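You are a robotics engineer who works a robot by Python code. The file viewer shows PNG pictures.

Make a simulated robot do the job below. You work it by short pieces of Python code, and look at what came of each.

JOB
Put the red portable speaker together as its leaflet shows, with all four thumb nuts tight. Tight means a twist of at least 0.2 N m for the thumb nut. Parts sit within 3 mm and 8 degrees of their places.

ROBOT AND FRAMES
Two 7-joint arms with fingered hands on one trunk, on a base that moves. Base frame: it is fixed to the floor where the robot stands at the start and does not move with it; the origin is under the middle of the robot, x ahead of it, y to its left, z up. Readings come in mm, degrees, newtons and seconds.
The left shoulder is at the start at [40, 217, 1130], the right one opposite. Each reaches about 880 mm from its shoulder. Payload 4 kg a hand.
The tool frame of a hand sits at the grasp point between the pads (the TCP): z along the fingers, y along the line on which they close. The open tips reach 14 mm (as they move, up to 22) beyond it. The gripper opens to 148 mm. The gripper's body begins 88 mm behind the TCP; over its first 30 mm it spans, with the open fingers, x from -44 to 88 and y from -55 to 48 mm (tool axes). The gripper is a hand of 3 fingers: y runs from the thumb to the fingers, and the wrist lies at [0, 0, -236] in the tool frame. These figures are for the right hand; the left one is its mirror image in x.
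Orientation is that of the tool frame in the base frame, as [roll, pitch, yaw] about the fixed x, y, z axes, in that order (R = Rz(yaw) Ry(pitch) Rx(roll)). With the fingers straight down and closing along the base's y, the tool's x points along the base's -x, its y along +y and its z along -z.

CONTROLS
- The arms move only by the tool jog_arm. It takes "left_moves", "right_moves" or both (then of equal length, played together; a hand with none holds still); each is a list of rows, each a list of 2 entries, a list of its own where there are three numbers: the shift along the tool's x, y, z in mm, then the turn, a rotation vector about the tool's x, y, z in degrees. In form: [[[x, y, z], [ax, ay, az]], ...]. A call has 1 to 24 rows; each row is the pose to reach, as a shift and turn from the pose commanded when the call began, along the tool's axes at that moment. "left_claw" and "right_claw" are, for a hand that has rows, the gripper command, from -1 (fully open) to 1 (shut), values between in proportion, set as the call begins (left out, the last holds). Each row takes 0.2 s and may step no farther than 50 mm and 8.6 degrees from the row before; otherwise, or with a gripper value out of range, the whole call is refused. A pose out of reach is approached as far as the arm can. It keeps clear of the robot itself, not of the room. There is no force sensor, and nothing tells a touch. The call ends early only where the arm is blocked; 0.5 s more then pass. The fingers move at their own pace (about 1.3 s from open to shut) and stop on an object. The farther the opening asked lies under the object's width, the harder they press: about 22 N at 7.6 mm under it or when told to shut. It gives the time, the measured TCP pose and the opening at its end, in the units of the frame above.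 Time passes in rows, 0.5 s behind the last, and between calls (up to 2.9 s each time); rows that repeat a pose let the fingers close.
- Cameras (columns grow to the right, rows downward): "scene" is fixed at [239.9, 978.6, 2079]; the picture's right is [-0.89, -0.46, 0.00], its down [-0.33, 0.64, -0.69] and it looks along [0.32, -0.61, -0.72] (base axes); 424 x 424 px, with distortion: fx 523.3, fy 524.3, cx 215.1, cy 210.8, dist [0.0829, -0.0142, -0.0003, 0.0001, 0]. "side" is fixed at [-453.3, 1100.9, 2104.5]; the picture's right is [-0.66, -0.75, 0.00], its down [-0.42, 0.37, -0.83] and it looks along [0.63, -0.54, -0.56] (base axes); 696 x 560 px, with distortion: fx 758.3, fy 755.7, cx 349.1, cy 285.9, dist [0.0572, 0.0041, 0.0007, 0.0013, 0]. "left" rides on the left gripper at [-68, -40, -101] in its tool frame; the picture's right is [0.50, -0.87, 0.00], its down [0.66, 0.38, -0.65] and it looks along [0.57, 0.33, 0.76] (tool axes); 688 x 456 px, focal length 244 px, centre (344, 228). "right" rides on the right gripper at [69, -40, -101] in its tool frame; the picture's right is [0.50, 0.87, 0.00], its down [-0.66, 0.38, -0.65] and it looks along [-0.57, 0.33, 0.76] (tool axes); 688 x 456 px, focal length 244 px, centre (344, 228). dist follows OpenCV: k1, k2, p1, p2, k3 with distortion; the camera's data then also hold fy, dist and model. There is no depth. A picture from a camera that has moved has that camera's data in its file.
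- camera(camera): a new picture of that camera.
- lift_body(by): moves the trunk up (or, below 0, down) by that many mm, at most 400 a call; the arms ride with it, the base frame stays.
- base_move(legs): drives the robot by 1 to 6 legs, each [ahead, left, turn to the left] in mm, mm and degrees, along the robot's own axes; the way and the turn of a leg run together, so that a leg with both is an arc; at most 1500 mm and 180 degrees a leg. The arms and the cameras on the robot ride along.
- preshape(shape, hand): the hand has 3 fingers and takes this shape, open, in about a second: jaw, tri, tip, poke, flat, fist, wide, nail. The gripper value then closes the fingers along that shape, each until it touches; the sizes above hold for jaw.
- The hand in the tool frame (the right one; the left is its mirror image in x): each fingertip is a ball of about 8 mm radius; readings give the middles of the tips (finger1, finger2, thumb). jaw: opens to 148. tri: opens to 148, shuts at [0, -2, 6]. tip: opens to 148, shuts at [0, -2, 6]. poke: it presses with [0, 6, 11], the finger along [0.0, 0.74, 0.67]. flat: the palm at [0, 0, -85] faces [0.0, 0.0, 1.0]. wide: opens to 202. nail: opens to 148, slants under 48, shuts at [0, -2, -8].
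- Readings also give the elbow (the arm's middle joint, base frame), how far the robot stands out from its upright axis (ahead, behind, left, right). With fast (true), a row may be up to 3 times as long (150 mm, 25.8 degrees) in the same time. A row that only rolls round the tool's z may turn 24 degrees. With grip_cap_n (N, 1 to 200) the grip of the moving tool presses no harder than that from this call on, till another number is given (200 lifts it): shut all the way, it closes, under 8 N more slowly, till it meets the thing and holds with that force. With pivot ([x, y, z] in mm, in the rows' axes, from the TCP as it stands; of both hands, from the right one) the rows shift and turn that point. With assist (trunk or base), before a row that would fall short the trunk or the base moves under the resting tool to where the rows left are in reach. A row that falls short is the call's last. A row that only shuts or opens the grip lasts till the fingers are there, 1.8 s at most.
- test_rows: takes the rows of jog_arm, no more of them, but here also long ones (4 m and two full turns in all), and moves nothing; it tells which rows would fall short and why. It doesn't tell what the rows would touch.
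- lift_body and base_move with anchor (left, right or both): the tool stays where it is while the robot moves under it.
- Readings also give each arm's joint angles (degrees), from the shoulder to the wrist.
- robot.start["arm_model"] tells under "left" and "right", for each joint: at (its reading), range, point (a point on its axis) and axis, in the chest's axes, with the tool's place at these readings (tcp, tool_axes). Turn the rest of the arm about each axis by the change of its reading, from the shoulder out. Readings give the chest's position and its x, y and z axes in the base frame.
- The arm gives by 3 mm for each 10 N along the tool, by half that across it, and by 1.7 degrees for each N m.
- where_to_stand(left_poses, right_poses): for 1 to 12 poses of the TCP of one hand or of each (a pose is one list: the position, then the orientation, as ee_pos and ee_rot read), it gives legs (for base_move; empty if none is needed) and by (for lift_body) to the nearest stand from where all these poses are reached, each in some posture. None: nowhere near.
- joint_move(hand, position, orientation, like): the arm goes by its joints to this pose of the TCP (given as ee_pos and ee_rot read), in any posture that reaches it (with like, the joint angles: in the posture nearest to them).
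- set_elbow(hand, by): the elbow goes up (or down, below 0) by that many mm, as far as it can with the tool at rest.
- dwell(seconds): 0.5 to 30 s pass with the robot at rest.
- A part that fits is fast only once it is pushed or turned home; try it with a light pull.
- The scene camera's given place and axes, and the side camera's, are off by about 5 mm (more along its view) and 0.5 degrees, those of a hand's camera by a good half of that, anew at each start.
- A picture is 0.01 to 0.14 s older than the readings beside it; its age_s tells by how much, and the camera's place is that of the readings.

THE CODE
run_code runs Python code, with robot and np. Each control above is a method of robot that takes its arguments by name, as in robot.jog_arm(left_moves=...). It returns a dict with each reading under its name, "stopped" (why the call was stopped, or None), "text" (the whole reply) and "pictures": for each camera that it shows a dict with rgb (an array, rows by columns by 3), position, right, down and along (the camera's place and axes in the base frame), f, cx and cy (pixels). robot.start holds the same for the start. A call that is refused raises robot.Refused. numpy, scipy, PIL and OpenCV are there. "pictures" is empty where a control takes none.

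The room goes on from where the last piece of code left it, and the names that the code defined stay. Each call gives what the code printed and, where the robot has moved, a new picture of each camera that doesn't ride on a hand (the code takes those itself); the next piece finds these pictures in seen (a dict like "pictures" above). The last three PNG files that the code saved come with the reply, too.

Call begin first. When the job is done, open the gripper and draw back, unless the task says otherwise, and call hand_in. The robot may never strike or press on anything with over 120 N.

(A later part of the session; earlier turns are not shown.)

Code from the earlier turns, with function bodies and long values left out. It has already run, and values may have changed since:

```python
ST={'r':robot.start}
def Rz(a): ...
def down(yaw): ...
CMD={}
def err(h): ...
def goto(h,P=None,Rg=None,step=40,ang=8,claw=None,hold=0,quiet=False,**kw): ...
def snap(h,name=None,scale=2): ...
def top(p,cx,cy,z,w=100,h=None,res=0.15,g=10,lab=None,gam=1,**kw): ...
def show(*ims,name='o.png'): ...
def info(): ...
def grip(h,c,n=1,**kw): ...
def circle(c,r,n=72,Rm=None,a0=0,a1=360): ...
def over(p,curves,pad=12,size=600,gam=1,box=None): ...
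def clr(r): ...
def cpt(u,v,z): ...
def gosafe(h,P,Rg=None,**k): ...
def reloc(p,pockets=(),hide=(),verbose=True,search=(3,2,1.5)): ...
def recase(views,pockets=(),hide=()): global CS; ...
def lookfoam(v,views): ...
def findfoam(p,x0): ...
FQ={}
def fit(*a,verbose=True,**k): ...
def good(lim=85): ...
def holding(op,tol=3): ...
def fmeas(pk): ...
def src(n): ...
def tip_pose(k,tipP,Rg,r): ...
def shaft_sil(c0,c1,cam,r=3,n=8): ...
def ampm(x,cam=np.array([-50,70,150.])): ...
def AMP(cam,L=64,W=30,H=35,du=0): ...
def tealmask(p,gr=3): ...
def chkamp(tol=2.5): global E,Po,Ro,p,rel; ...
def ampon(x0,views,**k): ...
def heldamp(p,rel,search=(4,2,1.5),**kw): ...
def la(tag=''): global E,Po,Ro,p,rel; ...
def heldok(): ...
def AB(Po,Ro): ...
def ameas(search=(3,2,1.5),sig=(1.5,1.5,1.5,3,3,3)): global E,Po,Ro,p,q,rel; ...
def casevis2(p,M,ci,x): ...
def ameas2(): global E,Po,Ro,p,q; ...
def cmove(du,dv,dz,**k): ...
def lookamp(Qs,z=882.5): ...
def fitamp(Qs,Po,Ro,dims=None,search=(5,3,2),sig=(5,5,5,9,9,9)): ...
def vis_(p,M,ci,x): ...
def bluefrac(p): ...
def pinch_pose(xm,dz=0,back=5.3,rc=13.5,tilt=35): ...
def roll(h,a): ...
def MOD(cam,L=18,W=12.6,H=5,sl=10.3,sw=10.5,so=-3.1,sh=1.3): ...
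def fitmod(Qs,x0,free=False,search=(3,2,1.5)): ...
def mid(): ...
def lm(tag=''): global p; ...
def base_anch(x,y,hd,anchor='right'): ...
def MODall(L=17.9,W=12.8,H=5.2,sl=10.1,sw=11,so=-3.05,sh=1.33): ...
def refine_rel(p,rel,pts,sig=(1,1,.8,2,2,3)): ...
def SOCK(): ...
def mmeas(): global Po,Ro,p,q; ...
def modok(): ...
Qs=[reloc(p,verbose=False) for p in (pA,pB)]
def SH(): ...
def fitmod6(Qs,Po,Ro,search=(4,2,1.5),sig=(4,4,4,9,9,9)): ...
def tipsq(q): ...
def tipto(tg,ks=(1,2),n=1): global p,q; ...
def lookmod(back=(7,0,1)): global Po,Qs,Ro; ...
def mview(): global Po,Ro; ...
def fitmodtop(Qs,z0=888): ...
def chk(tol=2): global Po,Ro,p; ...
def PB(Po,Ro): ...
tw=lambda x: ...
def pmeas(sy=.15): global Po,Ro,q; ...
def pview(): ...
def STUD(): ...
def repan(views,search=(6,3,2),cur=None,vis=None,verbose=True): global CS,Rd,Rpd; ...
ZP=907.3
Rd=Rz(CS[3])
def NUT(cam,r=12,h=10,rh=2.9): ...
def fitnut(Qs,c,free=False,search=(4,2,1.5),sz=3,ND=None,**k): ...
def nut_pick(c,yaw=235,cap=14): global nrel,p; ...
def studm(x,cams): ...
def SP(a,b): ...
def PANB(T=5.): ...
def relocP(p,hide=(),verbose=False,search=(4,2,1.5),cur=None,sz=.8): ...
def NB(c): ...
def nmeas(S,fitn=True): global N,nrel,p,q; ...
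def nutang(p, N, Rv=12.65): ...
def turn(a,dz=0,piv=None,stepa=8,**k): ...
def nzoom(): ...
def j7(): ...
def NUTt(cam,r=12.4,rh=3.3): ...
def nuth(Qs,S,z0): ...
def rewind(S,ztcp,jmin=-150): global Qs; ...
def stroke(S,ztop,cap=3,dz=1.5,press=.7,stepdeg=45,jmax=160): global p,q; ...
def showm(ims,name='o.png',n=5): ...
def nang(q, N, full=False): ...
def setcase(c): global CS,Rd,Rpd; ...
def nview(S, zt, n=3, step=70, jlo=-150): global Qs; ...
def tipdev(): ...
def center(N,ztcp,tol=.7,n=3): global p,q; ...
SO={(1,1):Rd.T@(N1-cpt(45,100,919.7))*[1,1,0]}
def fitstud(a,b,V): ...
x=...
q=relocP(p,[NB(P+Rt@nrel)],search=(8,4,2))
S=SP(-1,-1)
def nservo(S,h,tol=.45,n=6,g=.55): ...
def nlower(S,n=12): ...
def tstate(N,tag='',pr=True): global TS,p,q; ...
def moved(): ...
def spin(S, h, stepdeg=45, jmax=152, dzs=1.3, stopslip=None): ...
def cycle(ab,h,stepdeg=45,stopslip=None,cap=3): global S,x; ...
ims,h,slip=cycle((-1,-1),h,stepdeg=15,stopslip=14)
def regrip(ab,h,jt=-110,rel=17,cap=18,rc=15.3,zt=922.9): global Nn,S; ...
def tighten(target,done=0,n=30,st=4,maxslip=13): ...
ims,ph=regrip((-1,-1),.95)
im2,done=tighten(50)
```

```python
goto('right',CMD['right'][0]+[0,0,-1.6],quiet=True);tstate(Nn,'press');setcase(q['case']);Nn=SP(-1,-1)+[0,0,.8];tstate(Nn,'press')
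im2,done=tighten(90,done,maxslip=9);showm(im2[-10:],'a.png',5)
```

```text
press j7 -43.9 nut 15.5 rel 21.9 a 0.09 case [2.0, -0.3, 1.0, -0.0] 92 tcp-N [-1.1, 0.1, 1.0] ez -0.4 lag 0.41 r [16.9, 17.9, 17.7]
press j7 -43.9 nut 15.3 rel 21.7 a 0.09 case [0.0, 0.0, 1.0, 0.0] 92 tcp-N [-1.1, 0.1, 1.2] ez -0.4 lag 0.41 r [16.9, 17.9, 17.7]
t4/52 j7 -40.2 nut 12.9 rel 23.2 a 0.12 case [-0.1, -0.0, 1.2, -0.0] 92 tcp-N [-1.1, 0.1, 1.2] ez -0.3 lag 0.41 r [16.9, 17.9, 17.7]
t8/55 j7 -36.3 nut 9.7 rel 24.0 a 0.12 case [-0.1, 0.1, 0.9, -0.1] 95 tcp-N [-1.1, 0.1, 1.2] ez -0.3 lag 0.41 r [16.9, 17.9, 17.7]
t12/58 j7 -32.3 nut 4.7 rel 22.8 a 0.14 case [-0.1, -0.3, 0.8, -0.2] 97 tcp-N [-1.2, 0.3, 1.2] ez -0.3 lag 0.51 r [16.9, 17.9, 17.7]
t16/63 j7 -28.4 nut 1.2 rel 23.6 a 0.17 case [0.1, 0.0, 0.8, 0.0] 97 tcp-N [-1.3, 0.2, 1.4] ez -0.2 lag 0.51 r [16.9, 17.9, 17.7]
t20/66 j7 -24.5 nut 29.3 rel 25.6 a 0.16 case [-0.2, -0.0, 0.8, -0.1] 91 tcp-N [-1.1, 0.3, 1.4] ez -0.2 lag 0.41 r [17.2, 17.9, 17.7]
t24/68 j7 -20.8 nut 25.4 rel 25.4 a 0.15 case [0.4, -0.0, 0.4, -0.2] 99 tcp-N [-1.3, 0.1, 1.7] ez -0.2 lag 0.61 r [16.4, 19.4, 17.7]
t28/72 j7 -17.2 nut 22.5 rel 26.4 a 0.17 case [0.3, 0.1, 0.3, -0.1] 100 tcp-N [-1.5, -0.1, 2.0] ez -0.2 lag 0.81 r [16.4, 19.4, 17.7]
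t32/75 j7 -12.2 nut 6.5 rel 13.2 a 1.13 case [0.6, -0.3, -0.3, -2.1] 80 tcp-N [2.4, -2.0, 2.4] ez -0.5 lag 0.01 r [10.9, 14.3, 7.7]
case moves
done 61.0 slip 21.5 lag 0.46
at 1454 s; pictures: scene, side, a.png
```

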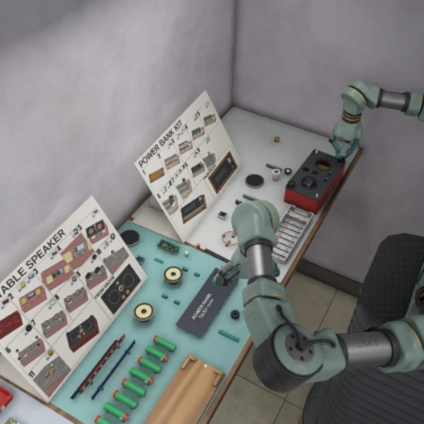

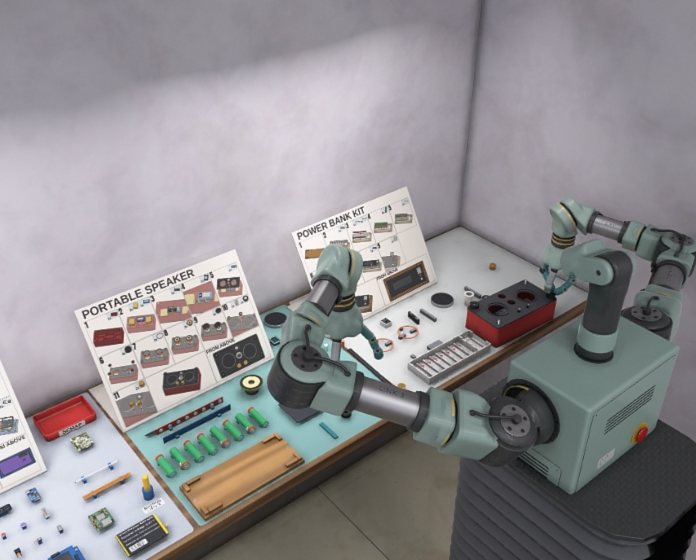

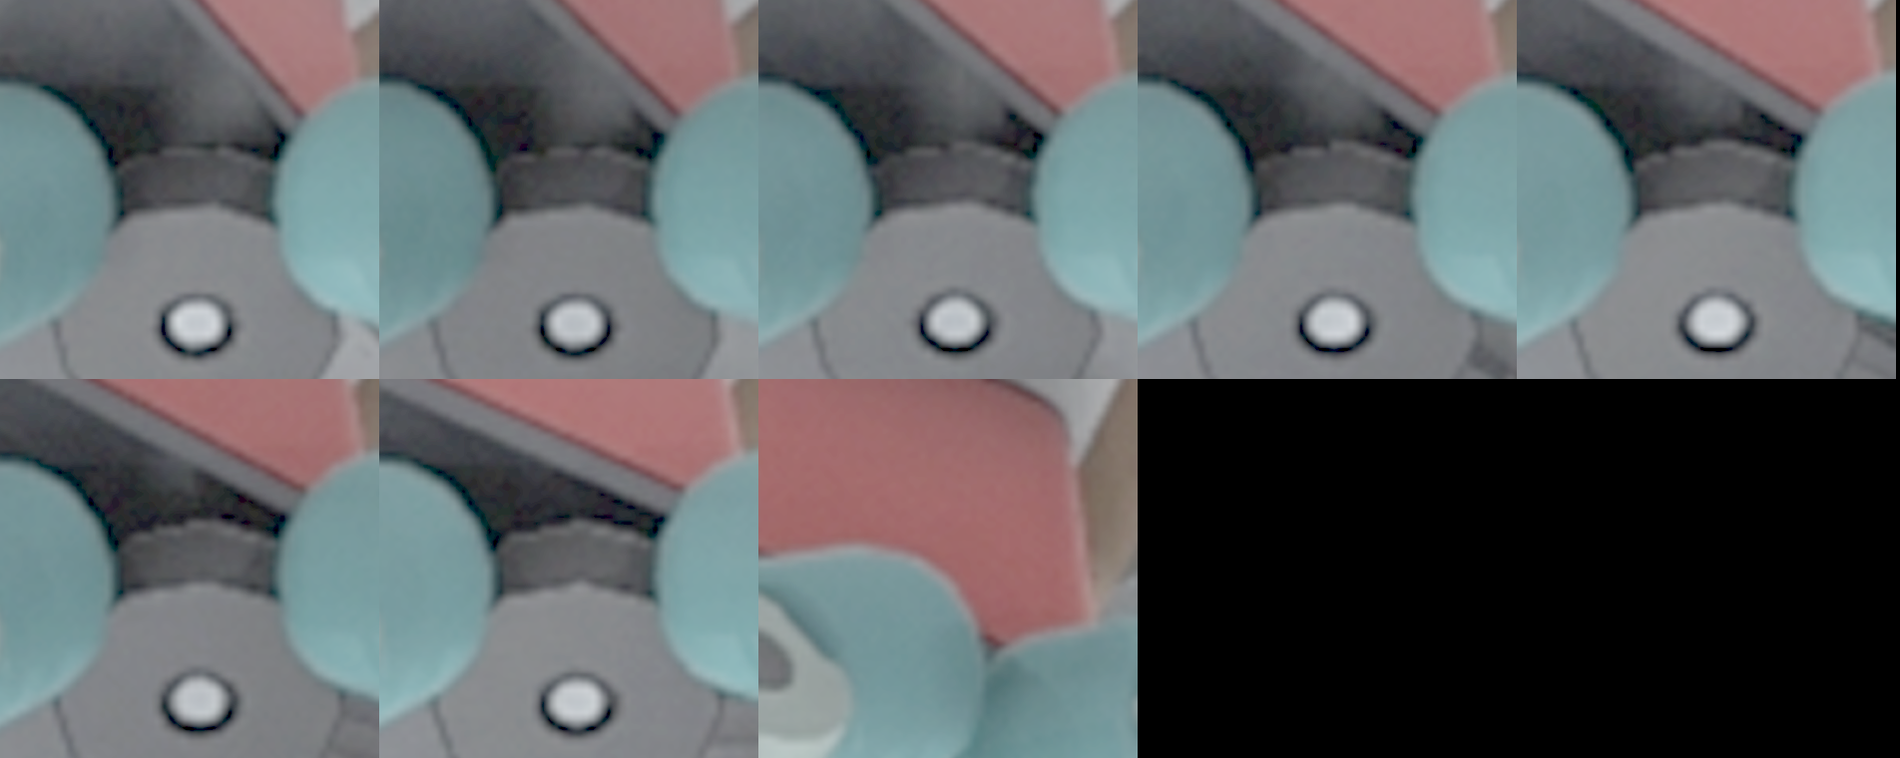

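```python
print(tipdev())
goto('right',CMD['right'][0]+[0,0,24],step=4);goto('right',CMD['right'][0]+[0,0,40],claw=clr(50))
gosafe('right',[535,-290,985],down(180),claw=clr(70))
p=snap('right');tealmask(p)
show(top(p,545,-290,ZP,380,220,res=.35,g=20,gam=.6),top(p,530,-130,862,260,200,res=.35,g=20,gam=.8),name='a.png');show(p['rgb'],name='b.png')
```

```text
(array([  9.9, -72.4,  -0.3]), array([10.9, 14.3,  7.7]), array([ 0. , -4.2,  0.3]))
at 1462 s; pictures: scene, side, a.png, b.png
```

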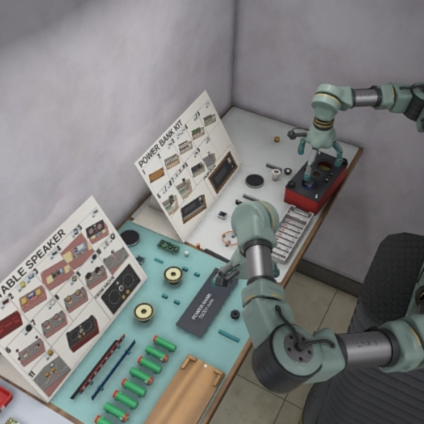

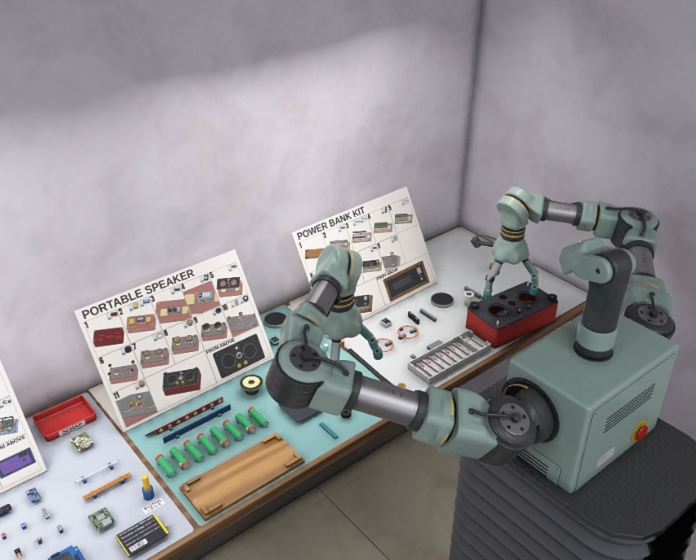

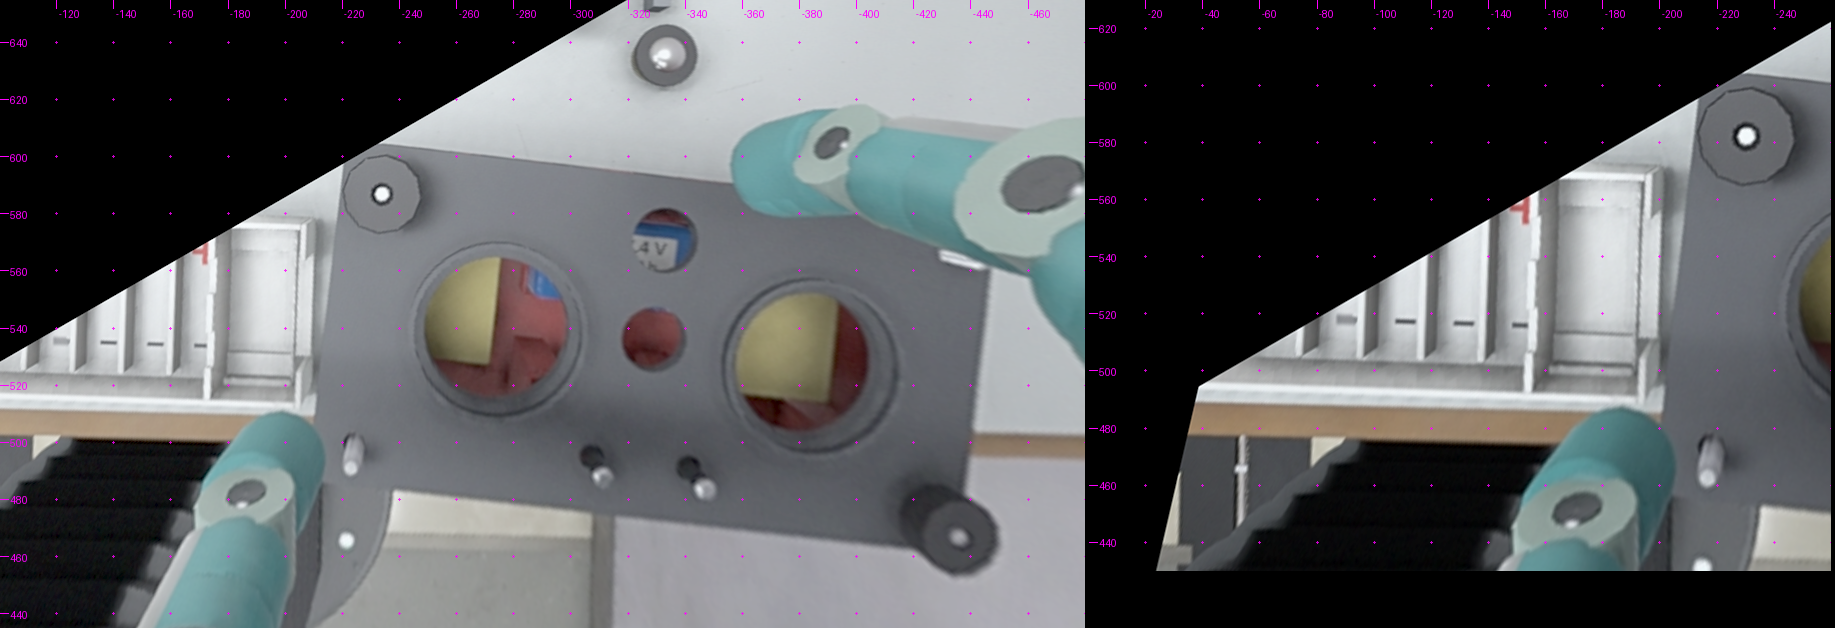

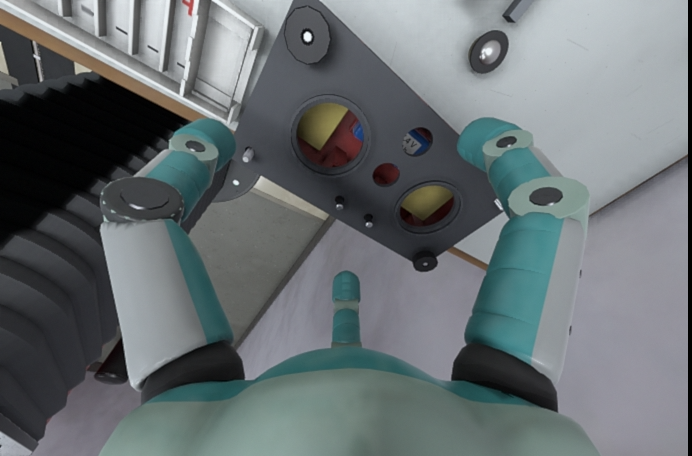

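```python
def refind(p,c,hide=()):
    setcase([c[0],c[1],0,c[2]])
    for s in [(8,4,2),(4,2,1.5)]:
        q=relocP(p,hide,search=s);setcase(q['case'])
    print(q['case'],FQ['txt']);good(80);return q
q=refind(p,[533.5,-329.5,-6.5]);S=SP(-1,-1);print(S)
gosafe('right',[S[0],S[1],950],down(200),claw=clr(28));p=snap('right');q=relocP(p,[NB(S)]);print(q['case'],FQ['in']);good(80)
goto('right',[S[0],S[1],925],step=6)
x=nview(S,S[2]+.8,3,65);show(*[top(k,x[0],x[1],x[2],40,res=.08,g=50,gam=.45) for k in Qs],name='a.png');info()
```

```text
[ 533.3 -328.5  907.3   -6.7] fit [533.35, -328.45, 907.31, -6.67] n [144] med 0.14 in 100%
[ 477.9 -423.5  919.7]
[ 532.9 -328.6  907.8   -6.6] 92.0
nut top - stud [-1.15, 0.4, 1.45] [57, 62, 57] med 0.23 in 91%
phase 25.5 [(25.7, 0.156), (25.8, 0.152), (25.2, 0.152)] case [ 532.4 -329.1  908.1   -6.6] j7 3.9
left [485.7, 319.3, 1078.6] [179.0, 0.1, -81.0] q [118.8, 49.9, -99.5, 109.6, -107.8, 118.5, 29.0] el [324.7, 546.0, 1277.4] open 147.6
right [479.0, -423.9, 923.2] [-180.0, -0.1, -110.0] q [85.8, 74.8, -84.0, 96.4, -127.8, 112.4, 3.9] el [204.3, -492.3, 1152.0] open 39.8
[46.7, 69.7, -0.6] [525.0, 276.0, 546.0, 626.0] [53.7, 69.8, 1156.8]
at 1468 s; pictures: scene, side, a.png
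```

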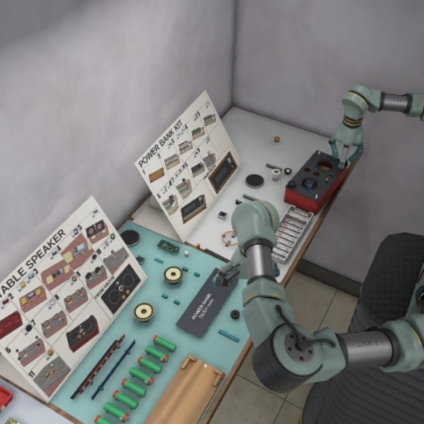

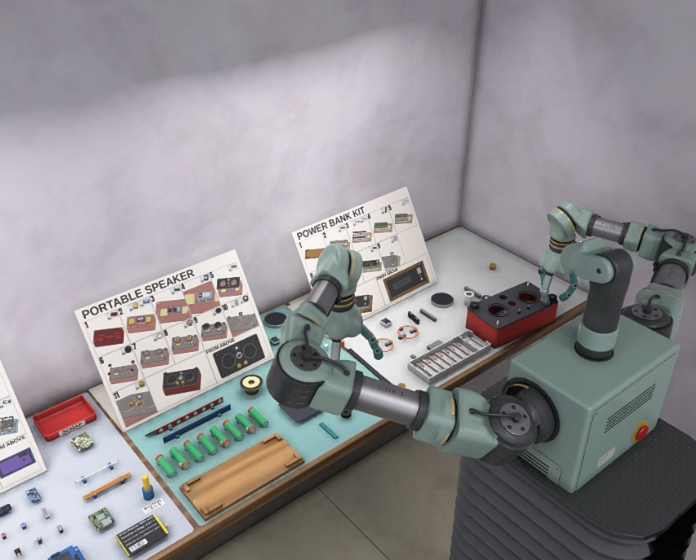

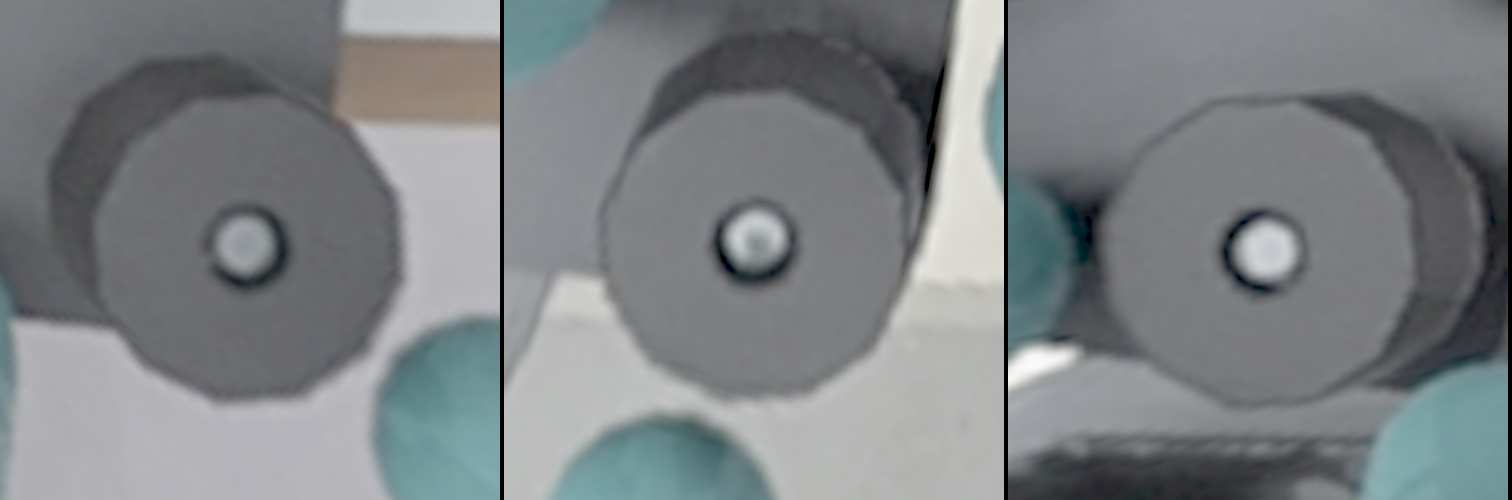

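```python
Nn=SP(-1,-1)+[-.8,.3,.8];center(Nn,923.3);grip('right',1,3,grip_cap_n=7);goto('right',CMD['right'][0]+[0,0,-.5],quiet=True);tstate(Nn,'g')
P0=CMD['right'][0].copy();goto('right',P0+[6,-20,0],step=4);print(tipdev()[1],err('right'))
goto('right',P0+[27,-24,0],Rz(4)@CMD['right'][1],step=3);print(tipdev()[1],err('right'))
grip('right',clr(28),3);goto('right',CMD['right'][0]+[0,0,24],step=6)
gosafe('right',[550,-320,985],down(180),claw=clr(70))
p=snap('right');show(top(p,545,-330,ZP,380,220,res=.35,g=20,gam=.6),name='a.png')
```

```text
g j7 3.7 nut 26.4 rel 9.7 a 0.13 case [0.3, -0.4, 0.7, -0.0] 96 tcp-N [0.3, -0.2, 3.1] ez -0.4 lag -0.00 r [19.2, 19.6, 16.8]
[18.2 20.  16.8] (array([ 0.6,  0.7, -0.7]), array([-0.1,  0.1,  0.3]))
[19.2 19.4 16.8] (array([-1.4,  0.2, -1.5]), array([-0. , -0. , -0.1]))
at 1481 s; pictures: scene, side, a.png
```

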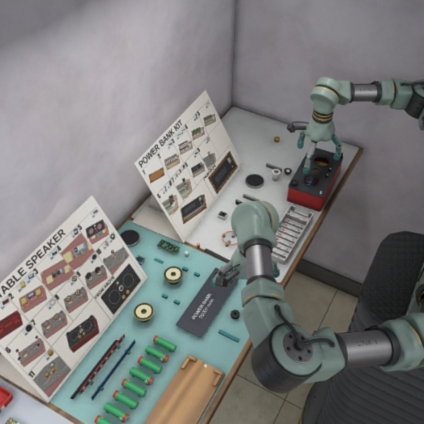

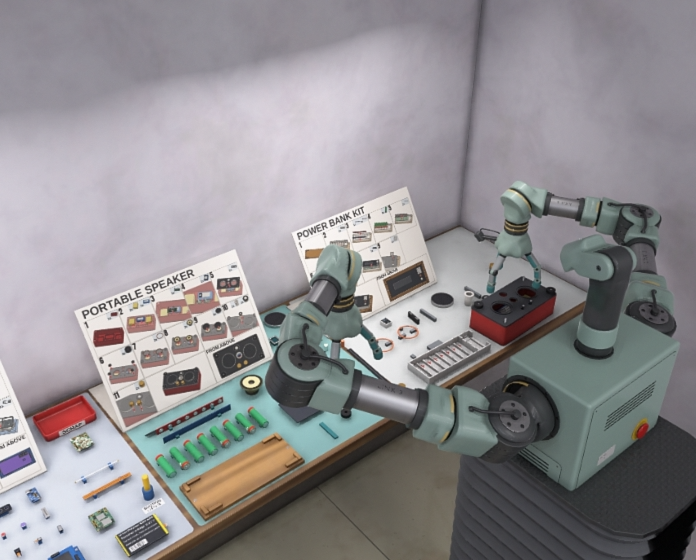

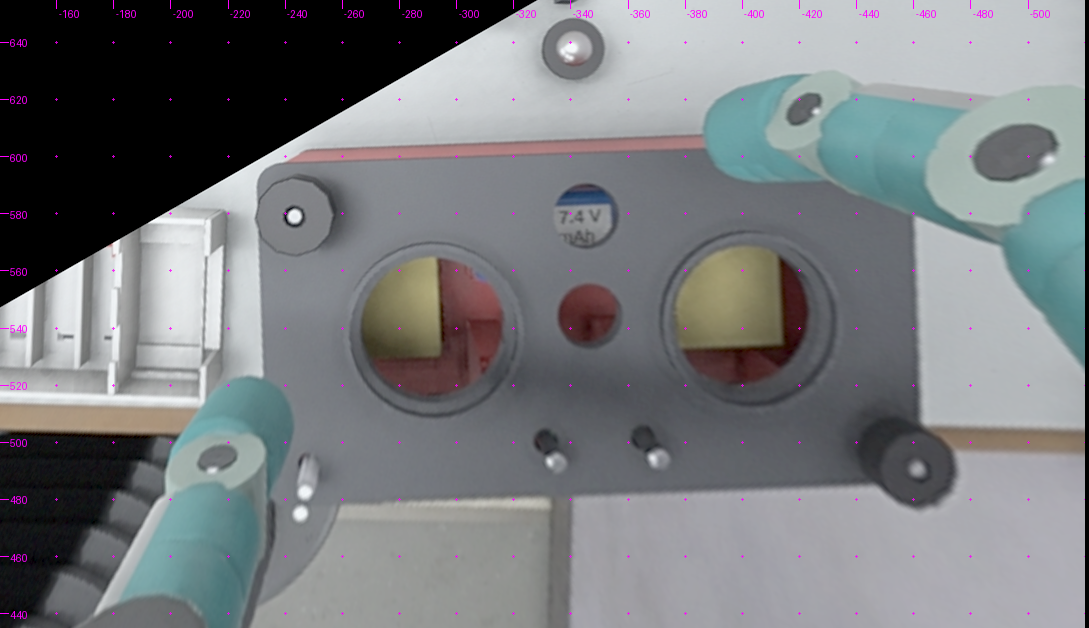

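```python
q=refind(p,[541.3,-346.7,2]);S=SP(1,1);print(S)
gosafe('right',[S[0],S[1],950],down(180),claw=clr(28));goto('right',[S[0],S[1],925],step=6)
x=nview(S,S[2]+.7,3,100);Nn=SP(1,1)+(x-S);center(Nn,923.3);grip('right',1,3,grip_cap_n=7);goto('right',CMD['right'][0]+[0,0,-.5],quiet=True);tstate(Nn,'g')
P0=CMD['right'][0].copy();goto('right',P0+[14,-4,0],Rz(-5)@CMD['right'][1],step=3);print(tipdev()[1],err('right'))
grip('right',clr(28),3);goto('right',CMD['right'][0]+[0,0,24],step=6)
gosafe('right',[550,-320,985],down(180),claw=clr(70))
p=snap('right');q=refind(p,[548,-347,-1.5]);show(top(p,545,-330,ZP,380,220,res=.35,g=20,gam=.6),name='a.png')
```

```text
[ 541.5 -346.5  907.3    2. ] fit [541.54, -346.46, 907.25, 2.01] n [128] med 0.14 in 98%
[ 582.4 -245.1  919.7]
nut top - stud [-0.34, -0.19, 0.99] [55, 56, 58] med 0.29 in 91%
phase 0.5 [(0.1, 0.169), (0.8, 0.184), (0.7, 0.151)] case [ 541.9 -346.6  907.8    1.9] j7 104.7
g j7 104.4 nut 1.1 rel 23.1 a 0.15 case [-0.3, 0.3, 0.6, 0.2] 100 tcp-N [0.7, -0.2, 2.7] ez -1.0 lag 0.10 r [18.7, 18.5, 18.7]
[19.3 17.7 17.5] (array([-1. ,  0.3, -0.8]), array([0.1, 0. , 0.2]))
[ 549.2 -345.7  908.    -1.6] fit [549.16, -345.71, 908.02, -1.58] n [143] med 0.12 in 99%
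at 1500 s; pictures: scene, side, a.png
```

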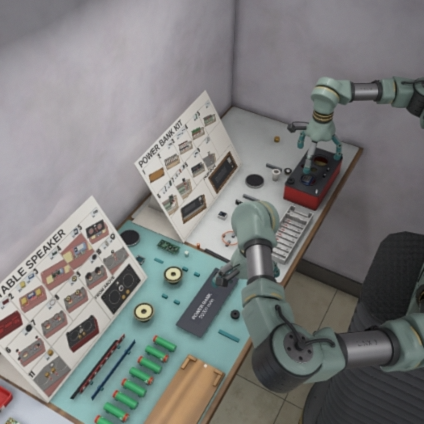

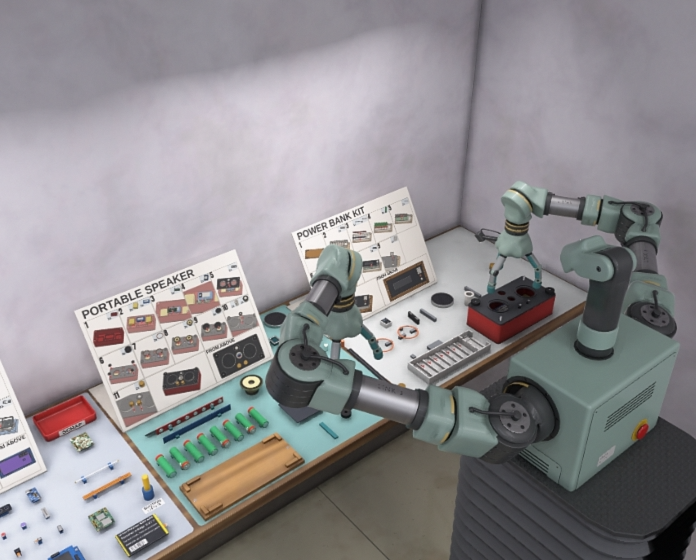

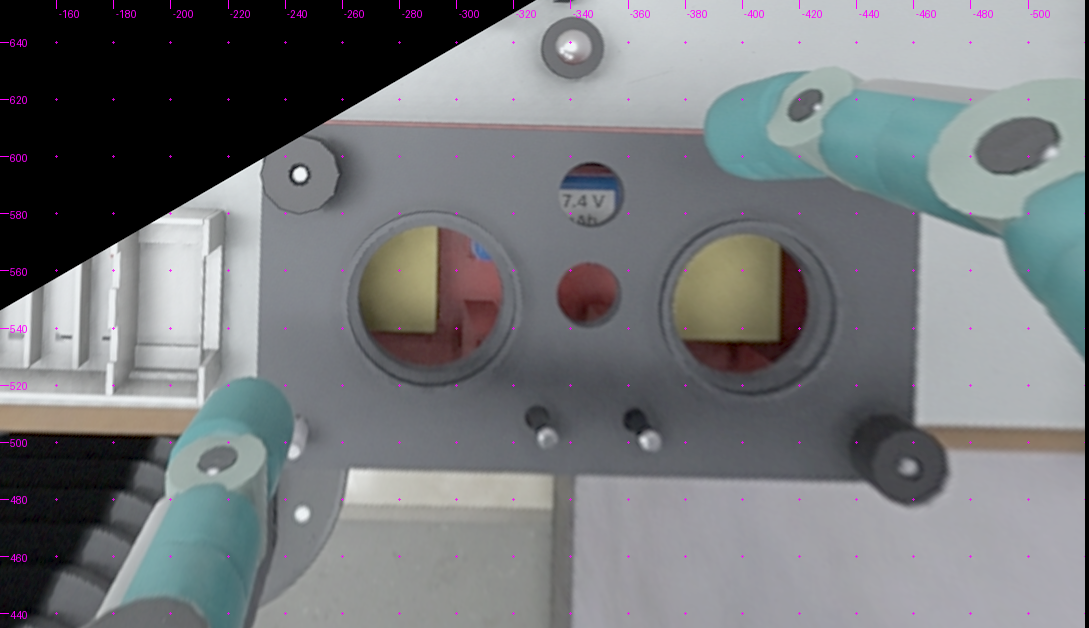

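```python
gosafe('left',[400,500,1090]);
gosafe('right',[560,-200,985],down(235),claw=clr(45));gosafe('right',[535,190,965],down(275),claw=clr(45));info()
p=snap('right');show(top(p,535,200,854,220,160,res=.2,g=20,gam=.7),p['rgb'],name='a.png')
```

```text
left [401.1, 501.1, 1088.8] [179.1, 0.0, -81.0] q [138.0, 77.4, -112.8, 113.7, -123.9, 139.5, -6.3] el [175.4, 637.8, 1232.0] open 147.6
right [535.7, 188.9, 963.9] [180.0, 0.1, 94.8] q [100.9, -6.9, -98.6, 72.2, -108.1, 101.1, -139.3] el [437.9, -75.1, 1225.3] open 73.7
[46.7, 69.7, -0.6] [547.0, 276.0, 641.0, 276.0] [52.6, 74.1, 1160.3]
at 1512 s; pictures: scene, side, a.png
```

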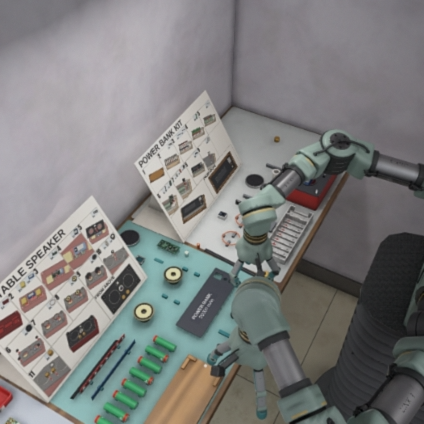

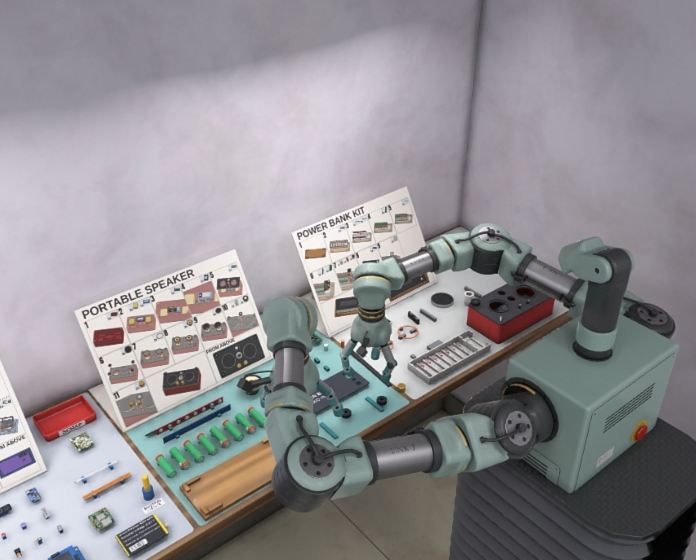

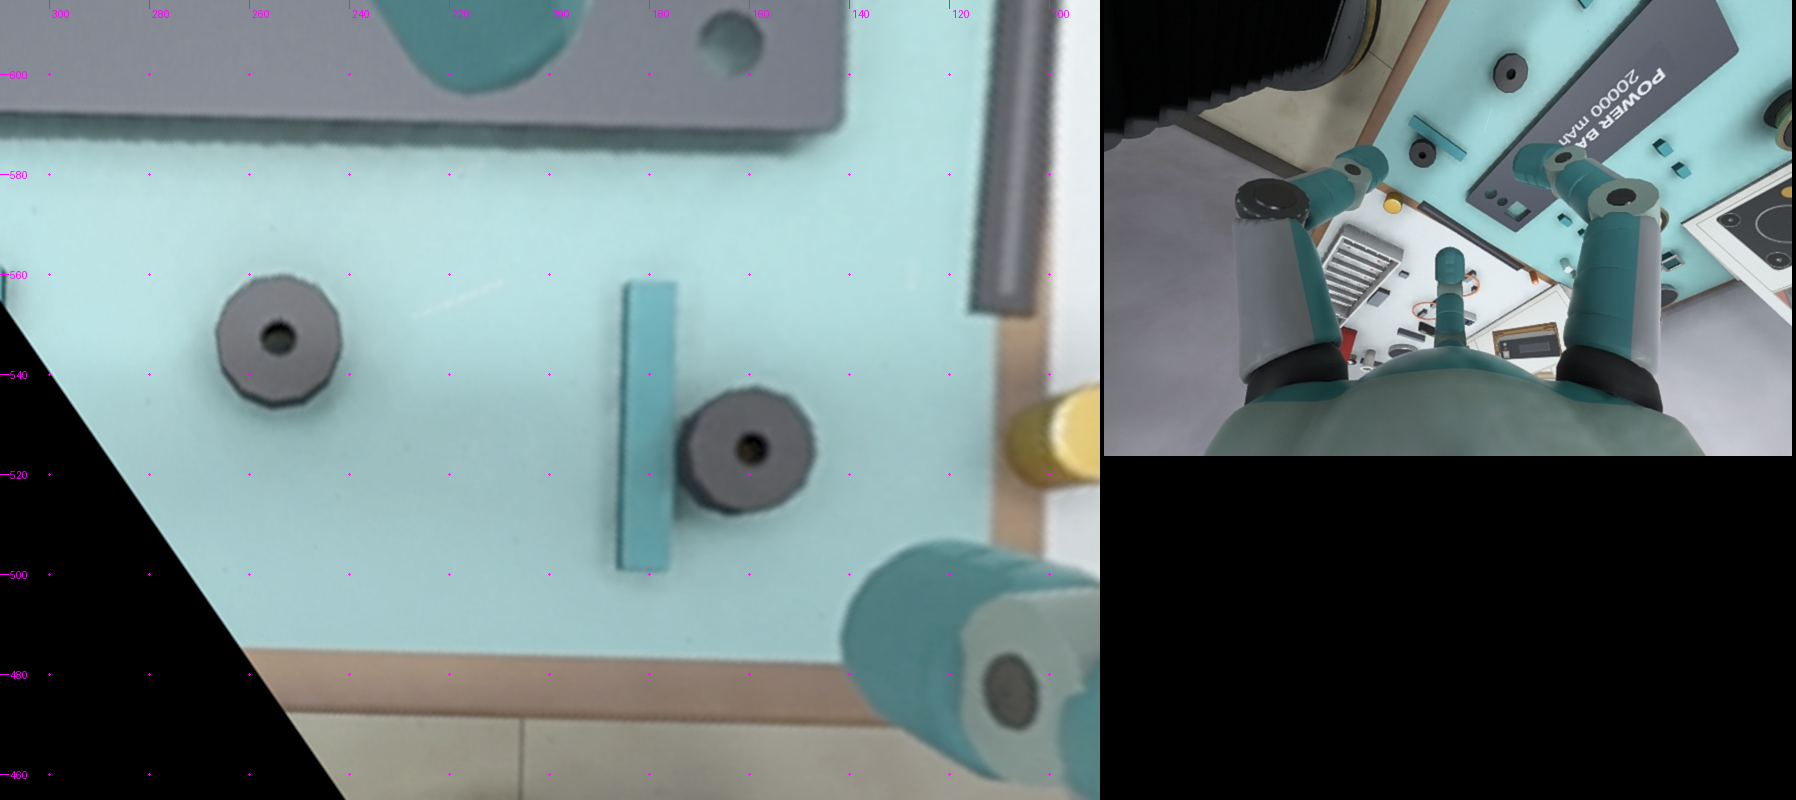

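```python
im=nut_pick([547.3,254],yaw=275,cap=12)
if not(16<tipdev()[1].mean()<20.5): raise RuntimeError('grip')
gosafe('right',CMD['right'][0]*[1,1,0]+[0,0,958],step=25)
S=SP(1,-1)
gosafe('right',[590,-100,958],down(250),step=30);gosafe('right',S+[0,0,38],down(225),step=30);goto('right',S+[0,0,30]);info()
im2=nmeas(S);show(im,im2,p['rgb'],name='a.png')
```

```text
fit [547.23, 253.86, 854.41] n [70] med 0.11 in 100%
fit [547.44, 254.6, 854.47] n [68] med 0.16 in 100%
off [0.2 0.5] z 857.0736181282223
(array([19.7, 17.5, 16.7]), array([7.1, 6.5, 5.8])) [-0.5 -0.3 -1.1]
fit [548.19, 253.39, 866.67] n [38] med 0.20 in 100%
nrel [-0.4  0.8  2.5] [19.7 18.6 16.7]
left [400.7, 500.0, 1089.0] [179.1, 0.0, -81.0] q [139.6, 77.8, -115.5, 113.9, -122.9, 137.5, -5.5] el [172.9, 637.3, 1236.8] open 147.6
right [591.8, -446.9, 948.3] [-179.8, 0.3, 45.1] q [102.7, 54.8, -110.8, 60.6, -110.4, 102.1, -163.8] el [310.3, -429.3, 1207.0] open 20.9
[46.8, 69.7, -0.6] [613.0, 276.0, 639.0, 578.0] [52.7, 71.2, 1164.4]
nut-stud [1.09, -0.42, 25.73] nrel [-0.8  1.3  2.4] [36] med 0.20 in 100% case [ 548.4 -346.6  908.4   -1.5] [50] med 0.23 in 92% err [-0.5  0.2 -1.4] [17.6 19.9 15.8]
at 1535 s; pictures: scene, side, a.png
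```

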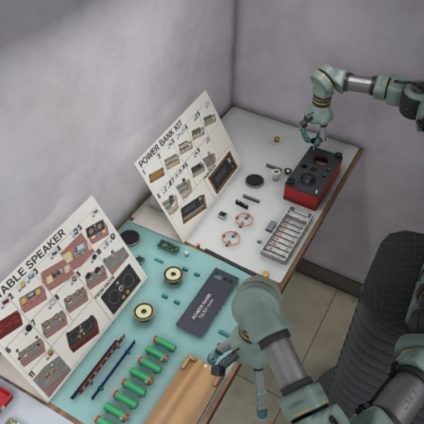

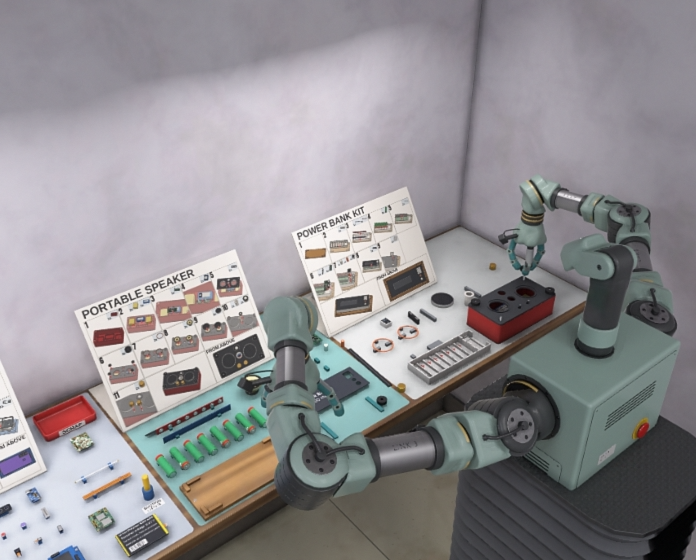

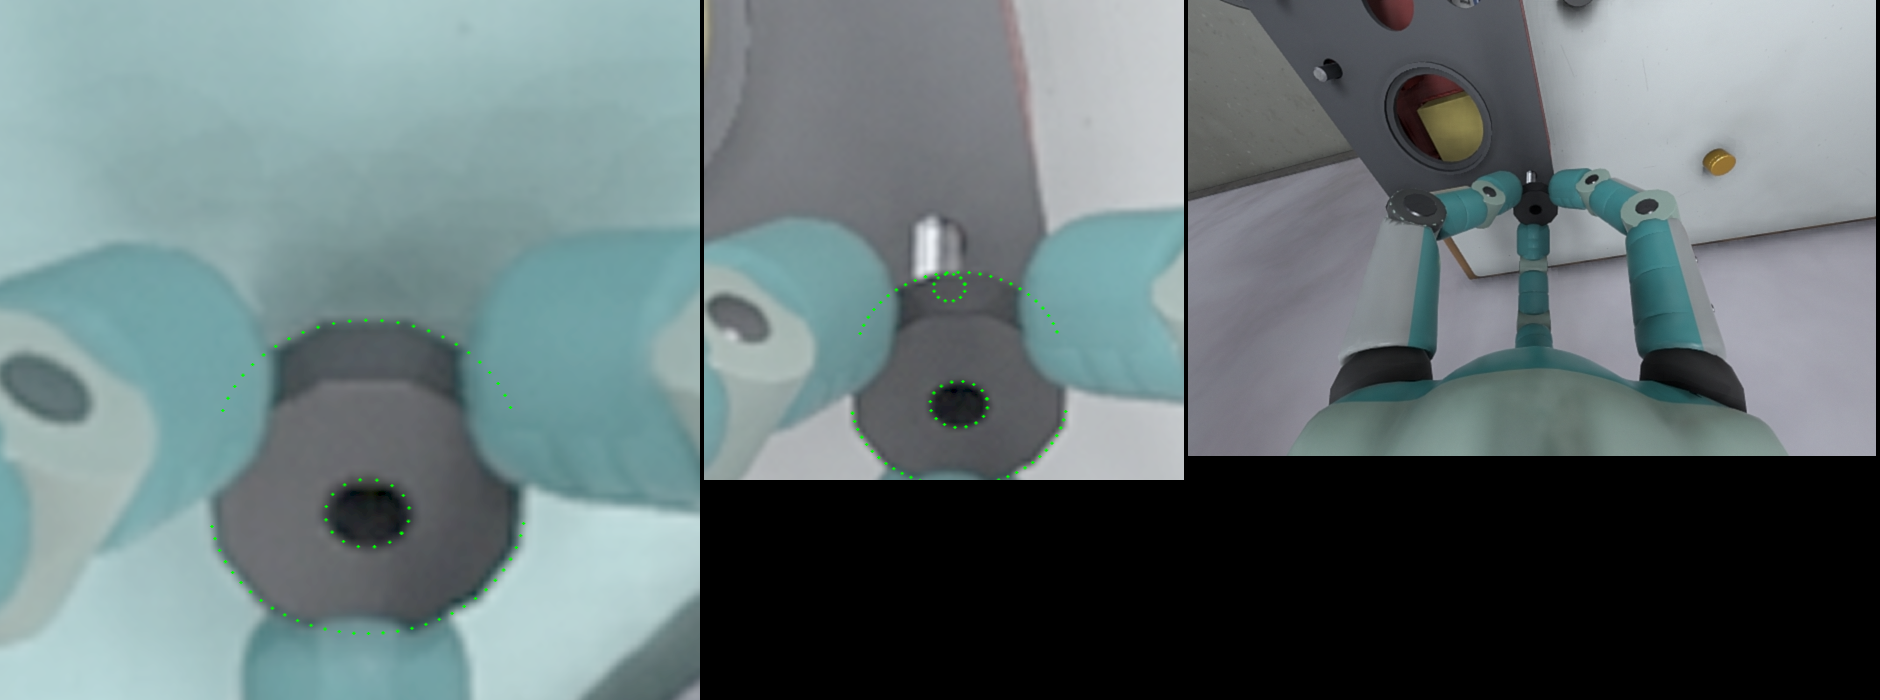

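```python
V=[];grip('right',1,1,grip_cap_n=9)
for P,yw in [(S+[-8,-22,42],225),(S+[-22,0,42],150),(S+[-8,18,42],70)]:
    gosafe('right',P,down(yw),step=15);p=snap('right');v=relocP(p,[NB(p['T'][0]+[0,0,-3])]);tealmask(v);V.append(v);print(v['case'],FQ['in'],tipdev()[1])
def fitstud(a,b,V,x0=(0,0)):
    c0=cpt(a*45,b*100,0);Vs=[v for v in V if np.linalg.norm(v['position']-c0-[0,0,915])<260]
    ids=np.repeat(np.arange(len(Vs)),3)
    def m(x):
        c=c0+[x[0],x[1],0];return sum([[circle(c+[0,0,919.7],2.1,12)]+shaft_sil(c+[0,0,909],c+[0,0,917.5],v['position'],2.95,6) for v in Vs],[])
    vis=lambda p,M,ci,x:ids[ci]==[i for i,q in enumerate(Vs) if q is p][0]
    x=fit(m,list(x0),Vs,sig=[3,3],search=(3,2,1.5),vis=vis)
    M=m(x);return Rd.T@[x[0],x[1],0],[over(v,M[3*i:3*i+3],size=300,gam=.6,pad=6) for i,v in enumerate(Vs)]
o,ims=fitstud(1,-1,V);print(o);showm(ims,'a.png',4)
```

```text
[ 548.3 -346.2  907.7   -1.5] 98.0 [18.6 19.4 16.6]
[ 548.  -345.3  908.6   -1.5] 99.0 [18.6 19.4 16.6]
[ 548.7 -347.   907.4   -1.6] 96.0 [17.7 19.4 16.6]
fit [-0.61, -0.49] n [24, 23, 24] med 0.36 in 89%
[-0.6 -0.5  0. ]
at 1542 s; pictures: scene, side, a.png
```

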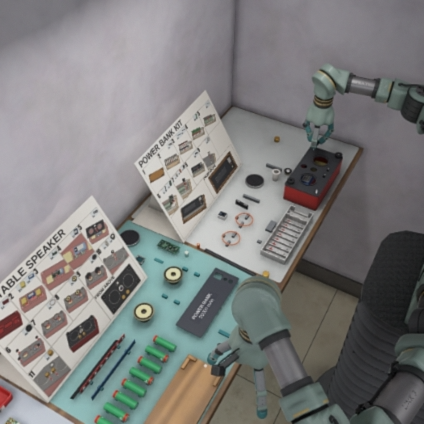

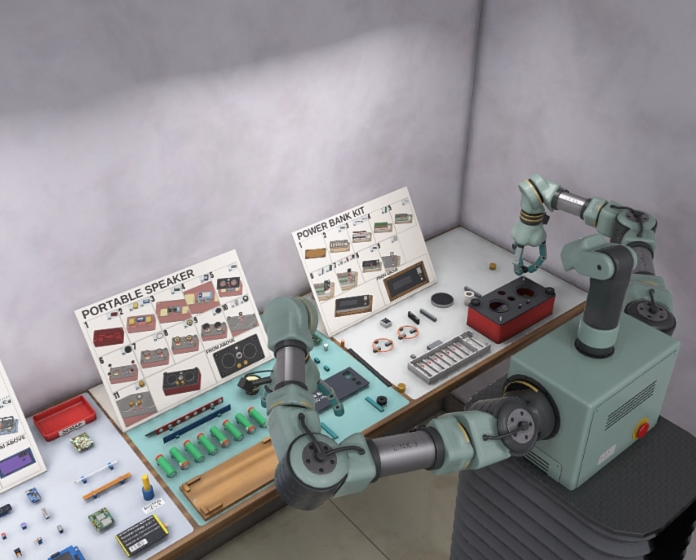

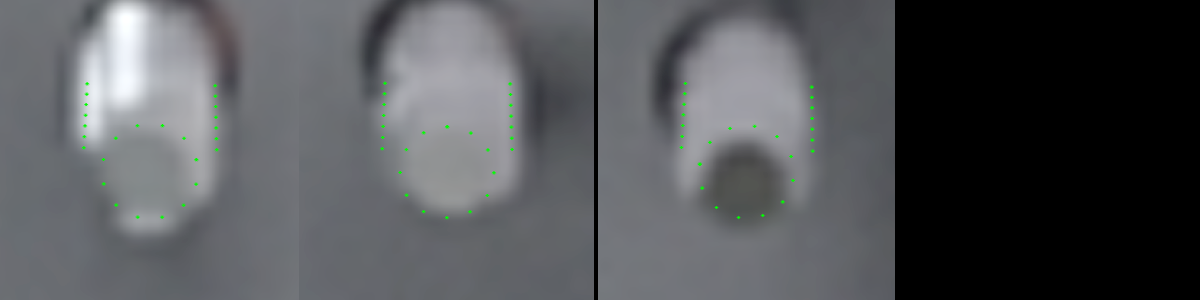

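```python
SO[(1,-1)]=o;SO[(1,1)]=np.array([-.9,-.2,0]);SO[(-1,-1)]=np.array([-.4,-.4,0])
def SP(a,b): return cpt(a*45+SO[(a,b)][0],b*100+SO[(a,b)][1],919.7)
setcase(np.mean([v['case'] for v in V],0));S=SP(1,-1)
gosafe('right',S+[0,0,32],down(222),step=15)
ims=nservo(S,18,tol=.8,n=3);ims+=nservo(S,14.5)
if np.linalg.norm((N-S)[:2])<.7: ims+=nlower(S)
showm(ims[2:6]+ims[-4:],'a.png',4)
```

```text
nut-stud [1.36, -1.2, 27.96] nrel [-0.3  1.6  2.5] [39] med 0.12 in 97% case [ 548.5 -346.   908.3   -1.6] [55] med 0.22 in 98% err [ 0.9 -0.1 -1.1] [18.4 19.3 17.6]
nut-stud [0.03, -0.51, 19.19] nrel [-0.3  1.6  2.5] [40] med 0.09 in 100% case [ 548.5 -346.   908.2   -1.5] [54] med 0.24 in 100% err [ 0.4  0.6 -2. ] [18.4 19.3 17.6]
nut-stud [0.04, -0.49, 19.17] nrel [-0.3  1.6  2.5] [40] med 0.09 in 100% case [ 548.5 -346.   908.2   -1.5] [54] med 0.24 in 100% err [ 0.4  0.6 -2. ] [18.4 19.3 17.6]
nut-stud [0.35, -0.01, 14.44] nrel [-0.3  1.6  2.5] [40] med 0.12 in 100% case [ 548.6 -345.2  907.2   -1.6] [55] med 0.21 in 98% err [ 0.2  1.2 -2.4] [18.4 19.3 17.6]
nut-stud [-0.24, -1.24, 13.62] nrel [-0.3  1.6  2.5] [40] med 0.11 in 100% case [ 548.7 -345.6  908.5   -1.5] [52] med 0.26 in 100% err [ 0.3 -1.5 -2.5] [18.4 19.3 17.6]
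   lag 0.6
nut-stud [0.54, -0.62, 11.98] nrel [-0.4  1.6  2.5] [40] med 0.15 in 100% case [ 548.1 -345.6  908.6   -1.5] [57] med 0.24 in 98% err [ 0.5 -1.5 -1.3] [18.4 19.3 17.6]
   lag 0.3
nut-stud [0.09, -0.61, 10.3] nrel [-0.8  1.5  2.4] [33] med 0.21 in 94% case [ 548.8 -345.1  907.6   -1.5] [57] med 0.21 in 98% err [ 0.6 -0.2 -2.2] [17.7 18.  15.5]
   lag 0.1
nut-stud [-0.02, -0.32, 8.8] nrel [-0.9  1.4  2.5] [32] med 0.23 in 100% case [ 548.5 -344.6  907.6   -1.5] [55] med 0.24 in 96% err [ 0.7 -0.2 -2.9] [17.3 18.  15.5]
   lag -0.0
nut-stud [-0.12, -0.03, 7.3] nrel [-0.8  1.4  2.4] [32] med 0.17 in 100% case [ 548.3 -345.8  907.6   -1.5] [57] med 0.26 in 98% err [ 0.8 -0.3 -2.5] [17.3 18.  15.5]
   lag -0.1
nut-stud [-0.03, -0.07, 7.33] nrel [-0.8  1.4  2.4] [32] med 0.15 in 100% case [ 548.  -346.   908.1   -1.4] [55] med 0.27 in 98% err [ 0.9 -0.3 -1.1] [17.3 18.  15.5]
   lag 1.3
nut-stud [0.15, -0.41, 5.24] nrel [-0.9  1.1  2.4] [27] med 0.24 in 100% case [ 548.  -345.5  908.3   -1.5] [51] med 0.26 in 98% err [ 1.3 -0.8 -1.9] [15.8 16.8 14.7]
   lag 0.6
nut-stud [0.1, -0.32, 3.96] nrel [-0.9  1.5  2.5] [25] med 0.18 in 100% case [ 548.1 -345.7  908.3   -1.4] [52] med 0.27 in 98% err [-0.1 -0.1 -1.6] [14.7 16.8 14.2]
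   lag 0.7
nut-stud [-0.37, -0.33, 2.68] nrel [-0.9  1.1  2.5] [24] med 0.31 in 96% case [ 548.4 -345.7  908.3   -1.4] [51] med 0.26 in 98% err [ 1.4 -1.4 -2.5] [15.  16.8 14.3]
   lag 0.8
at 1554 s; pictures: scene, side, a.png
```

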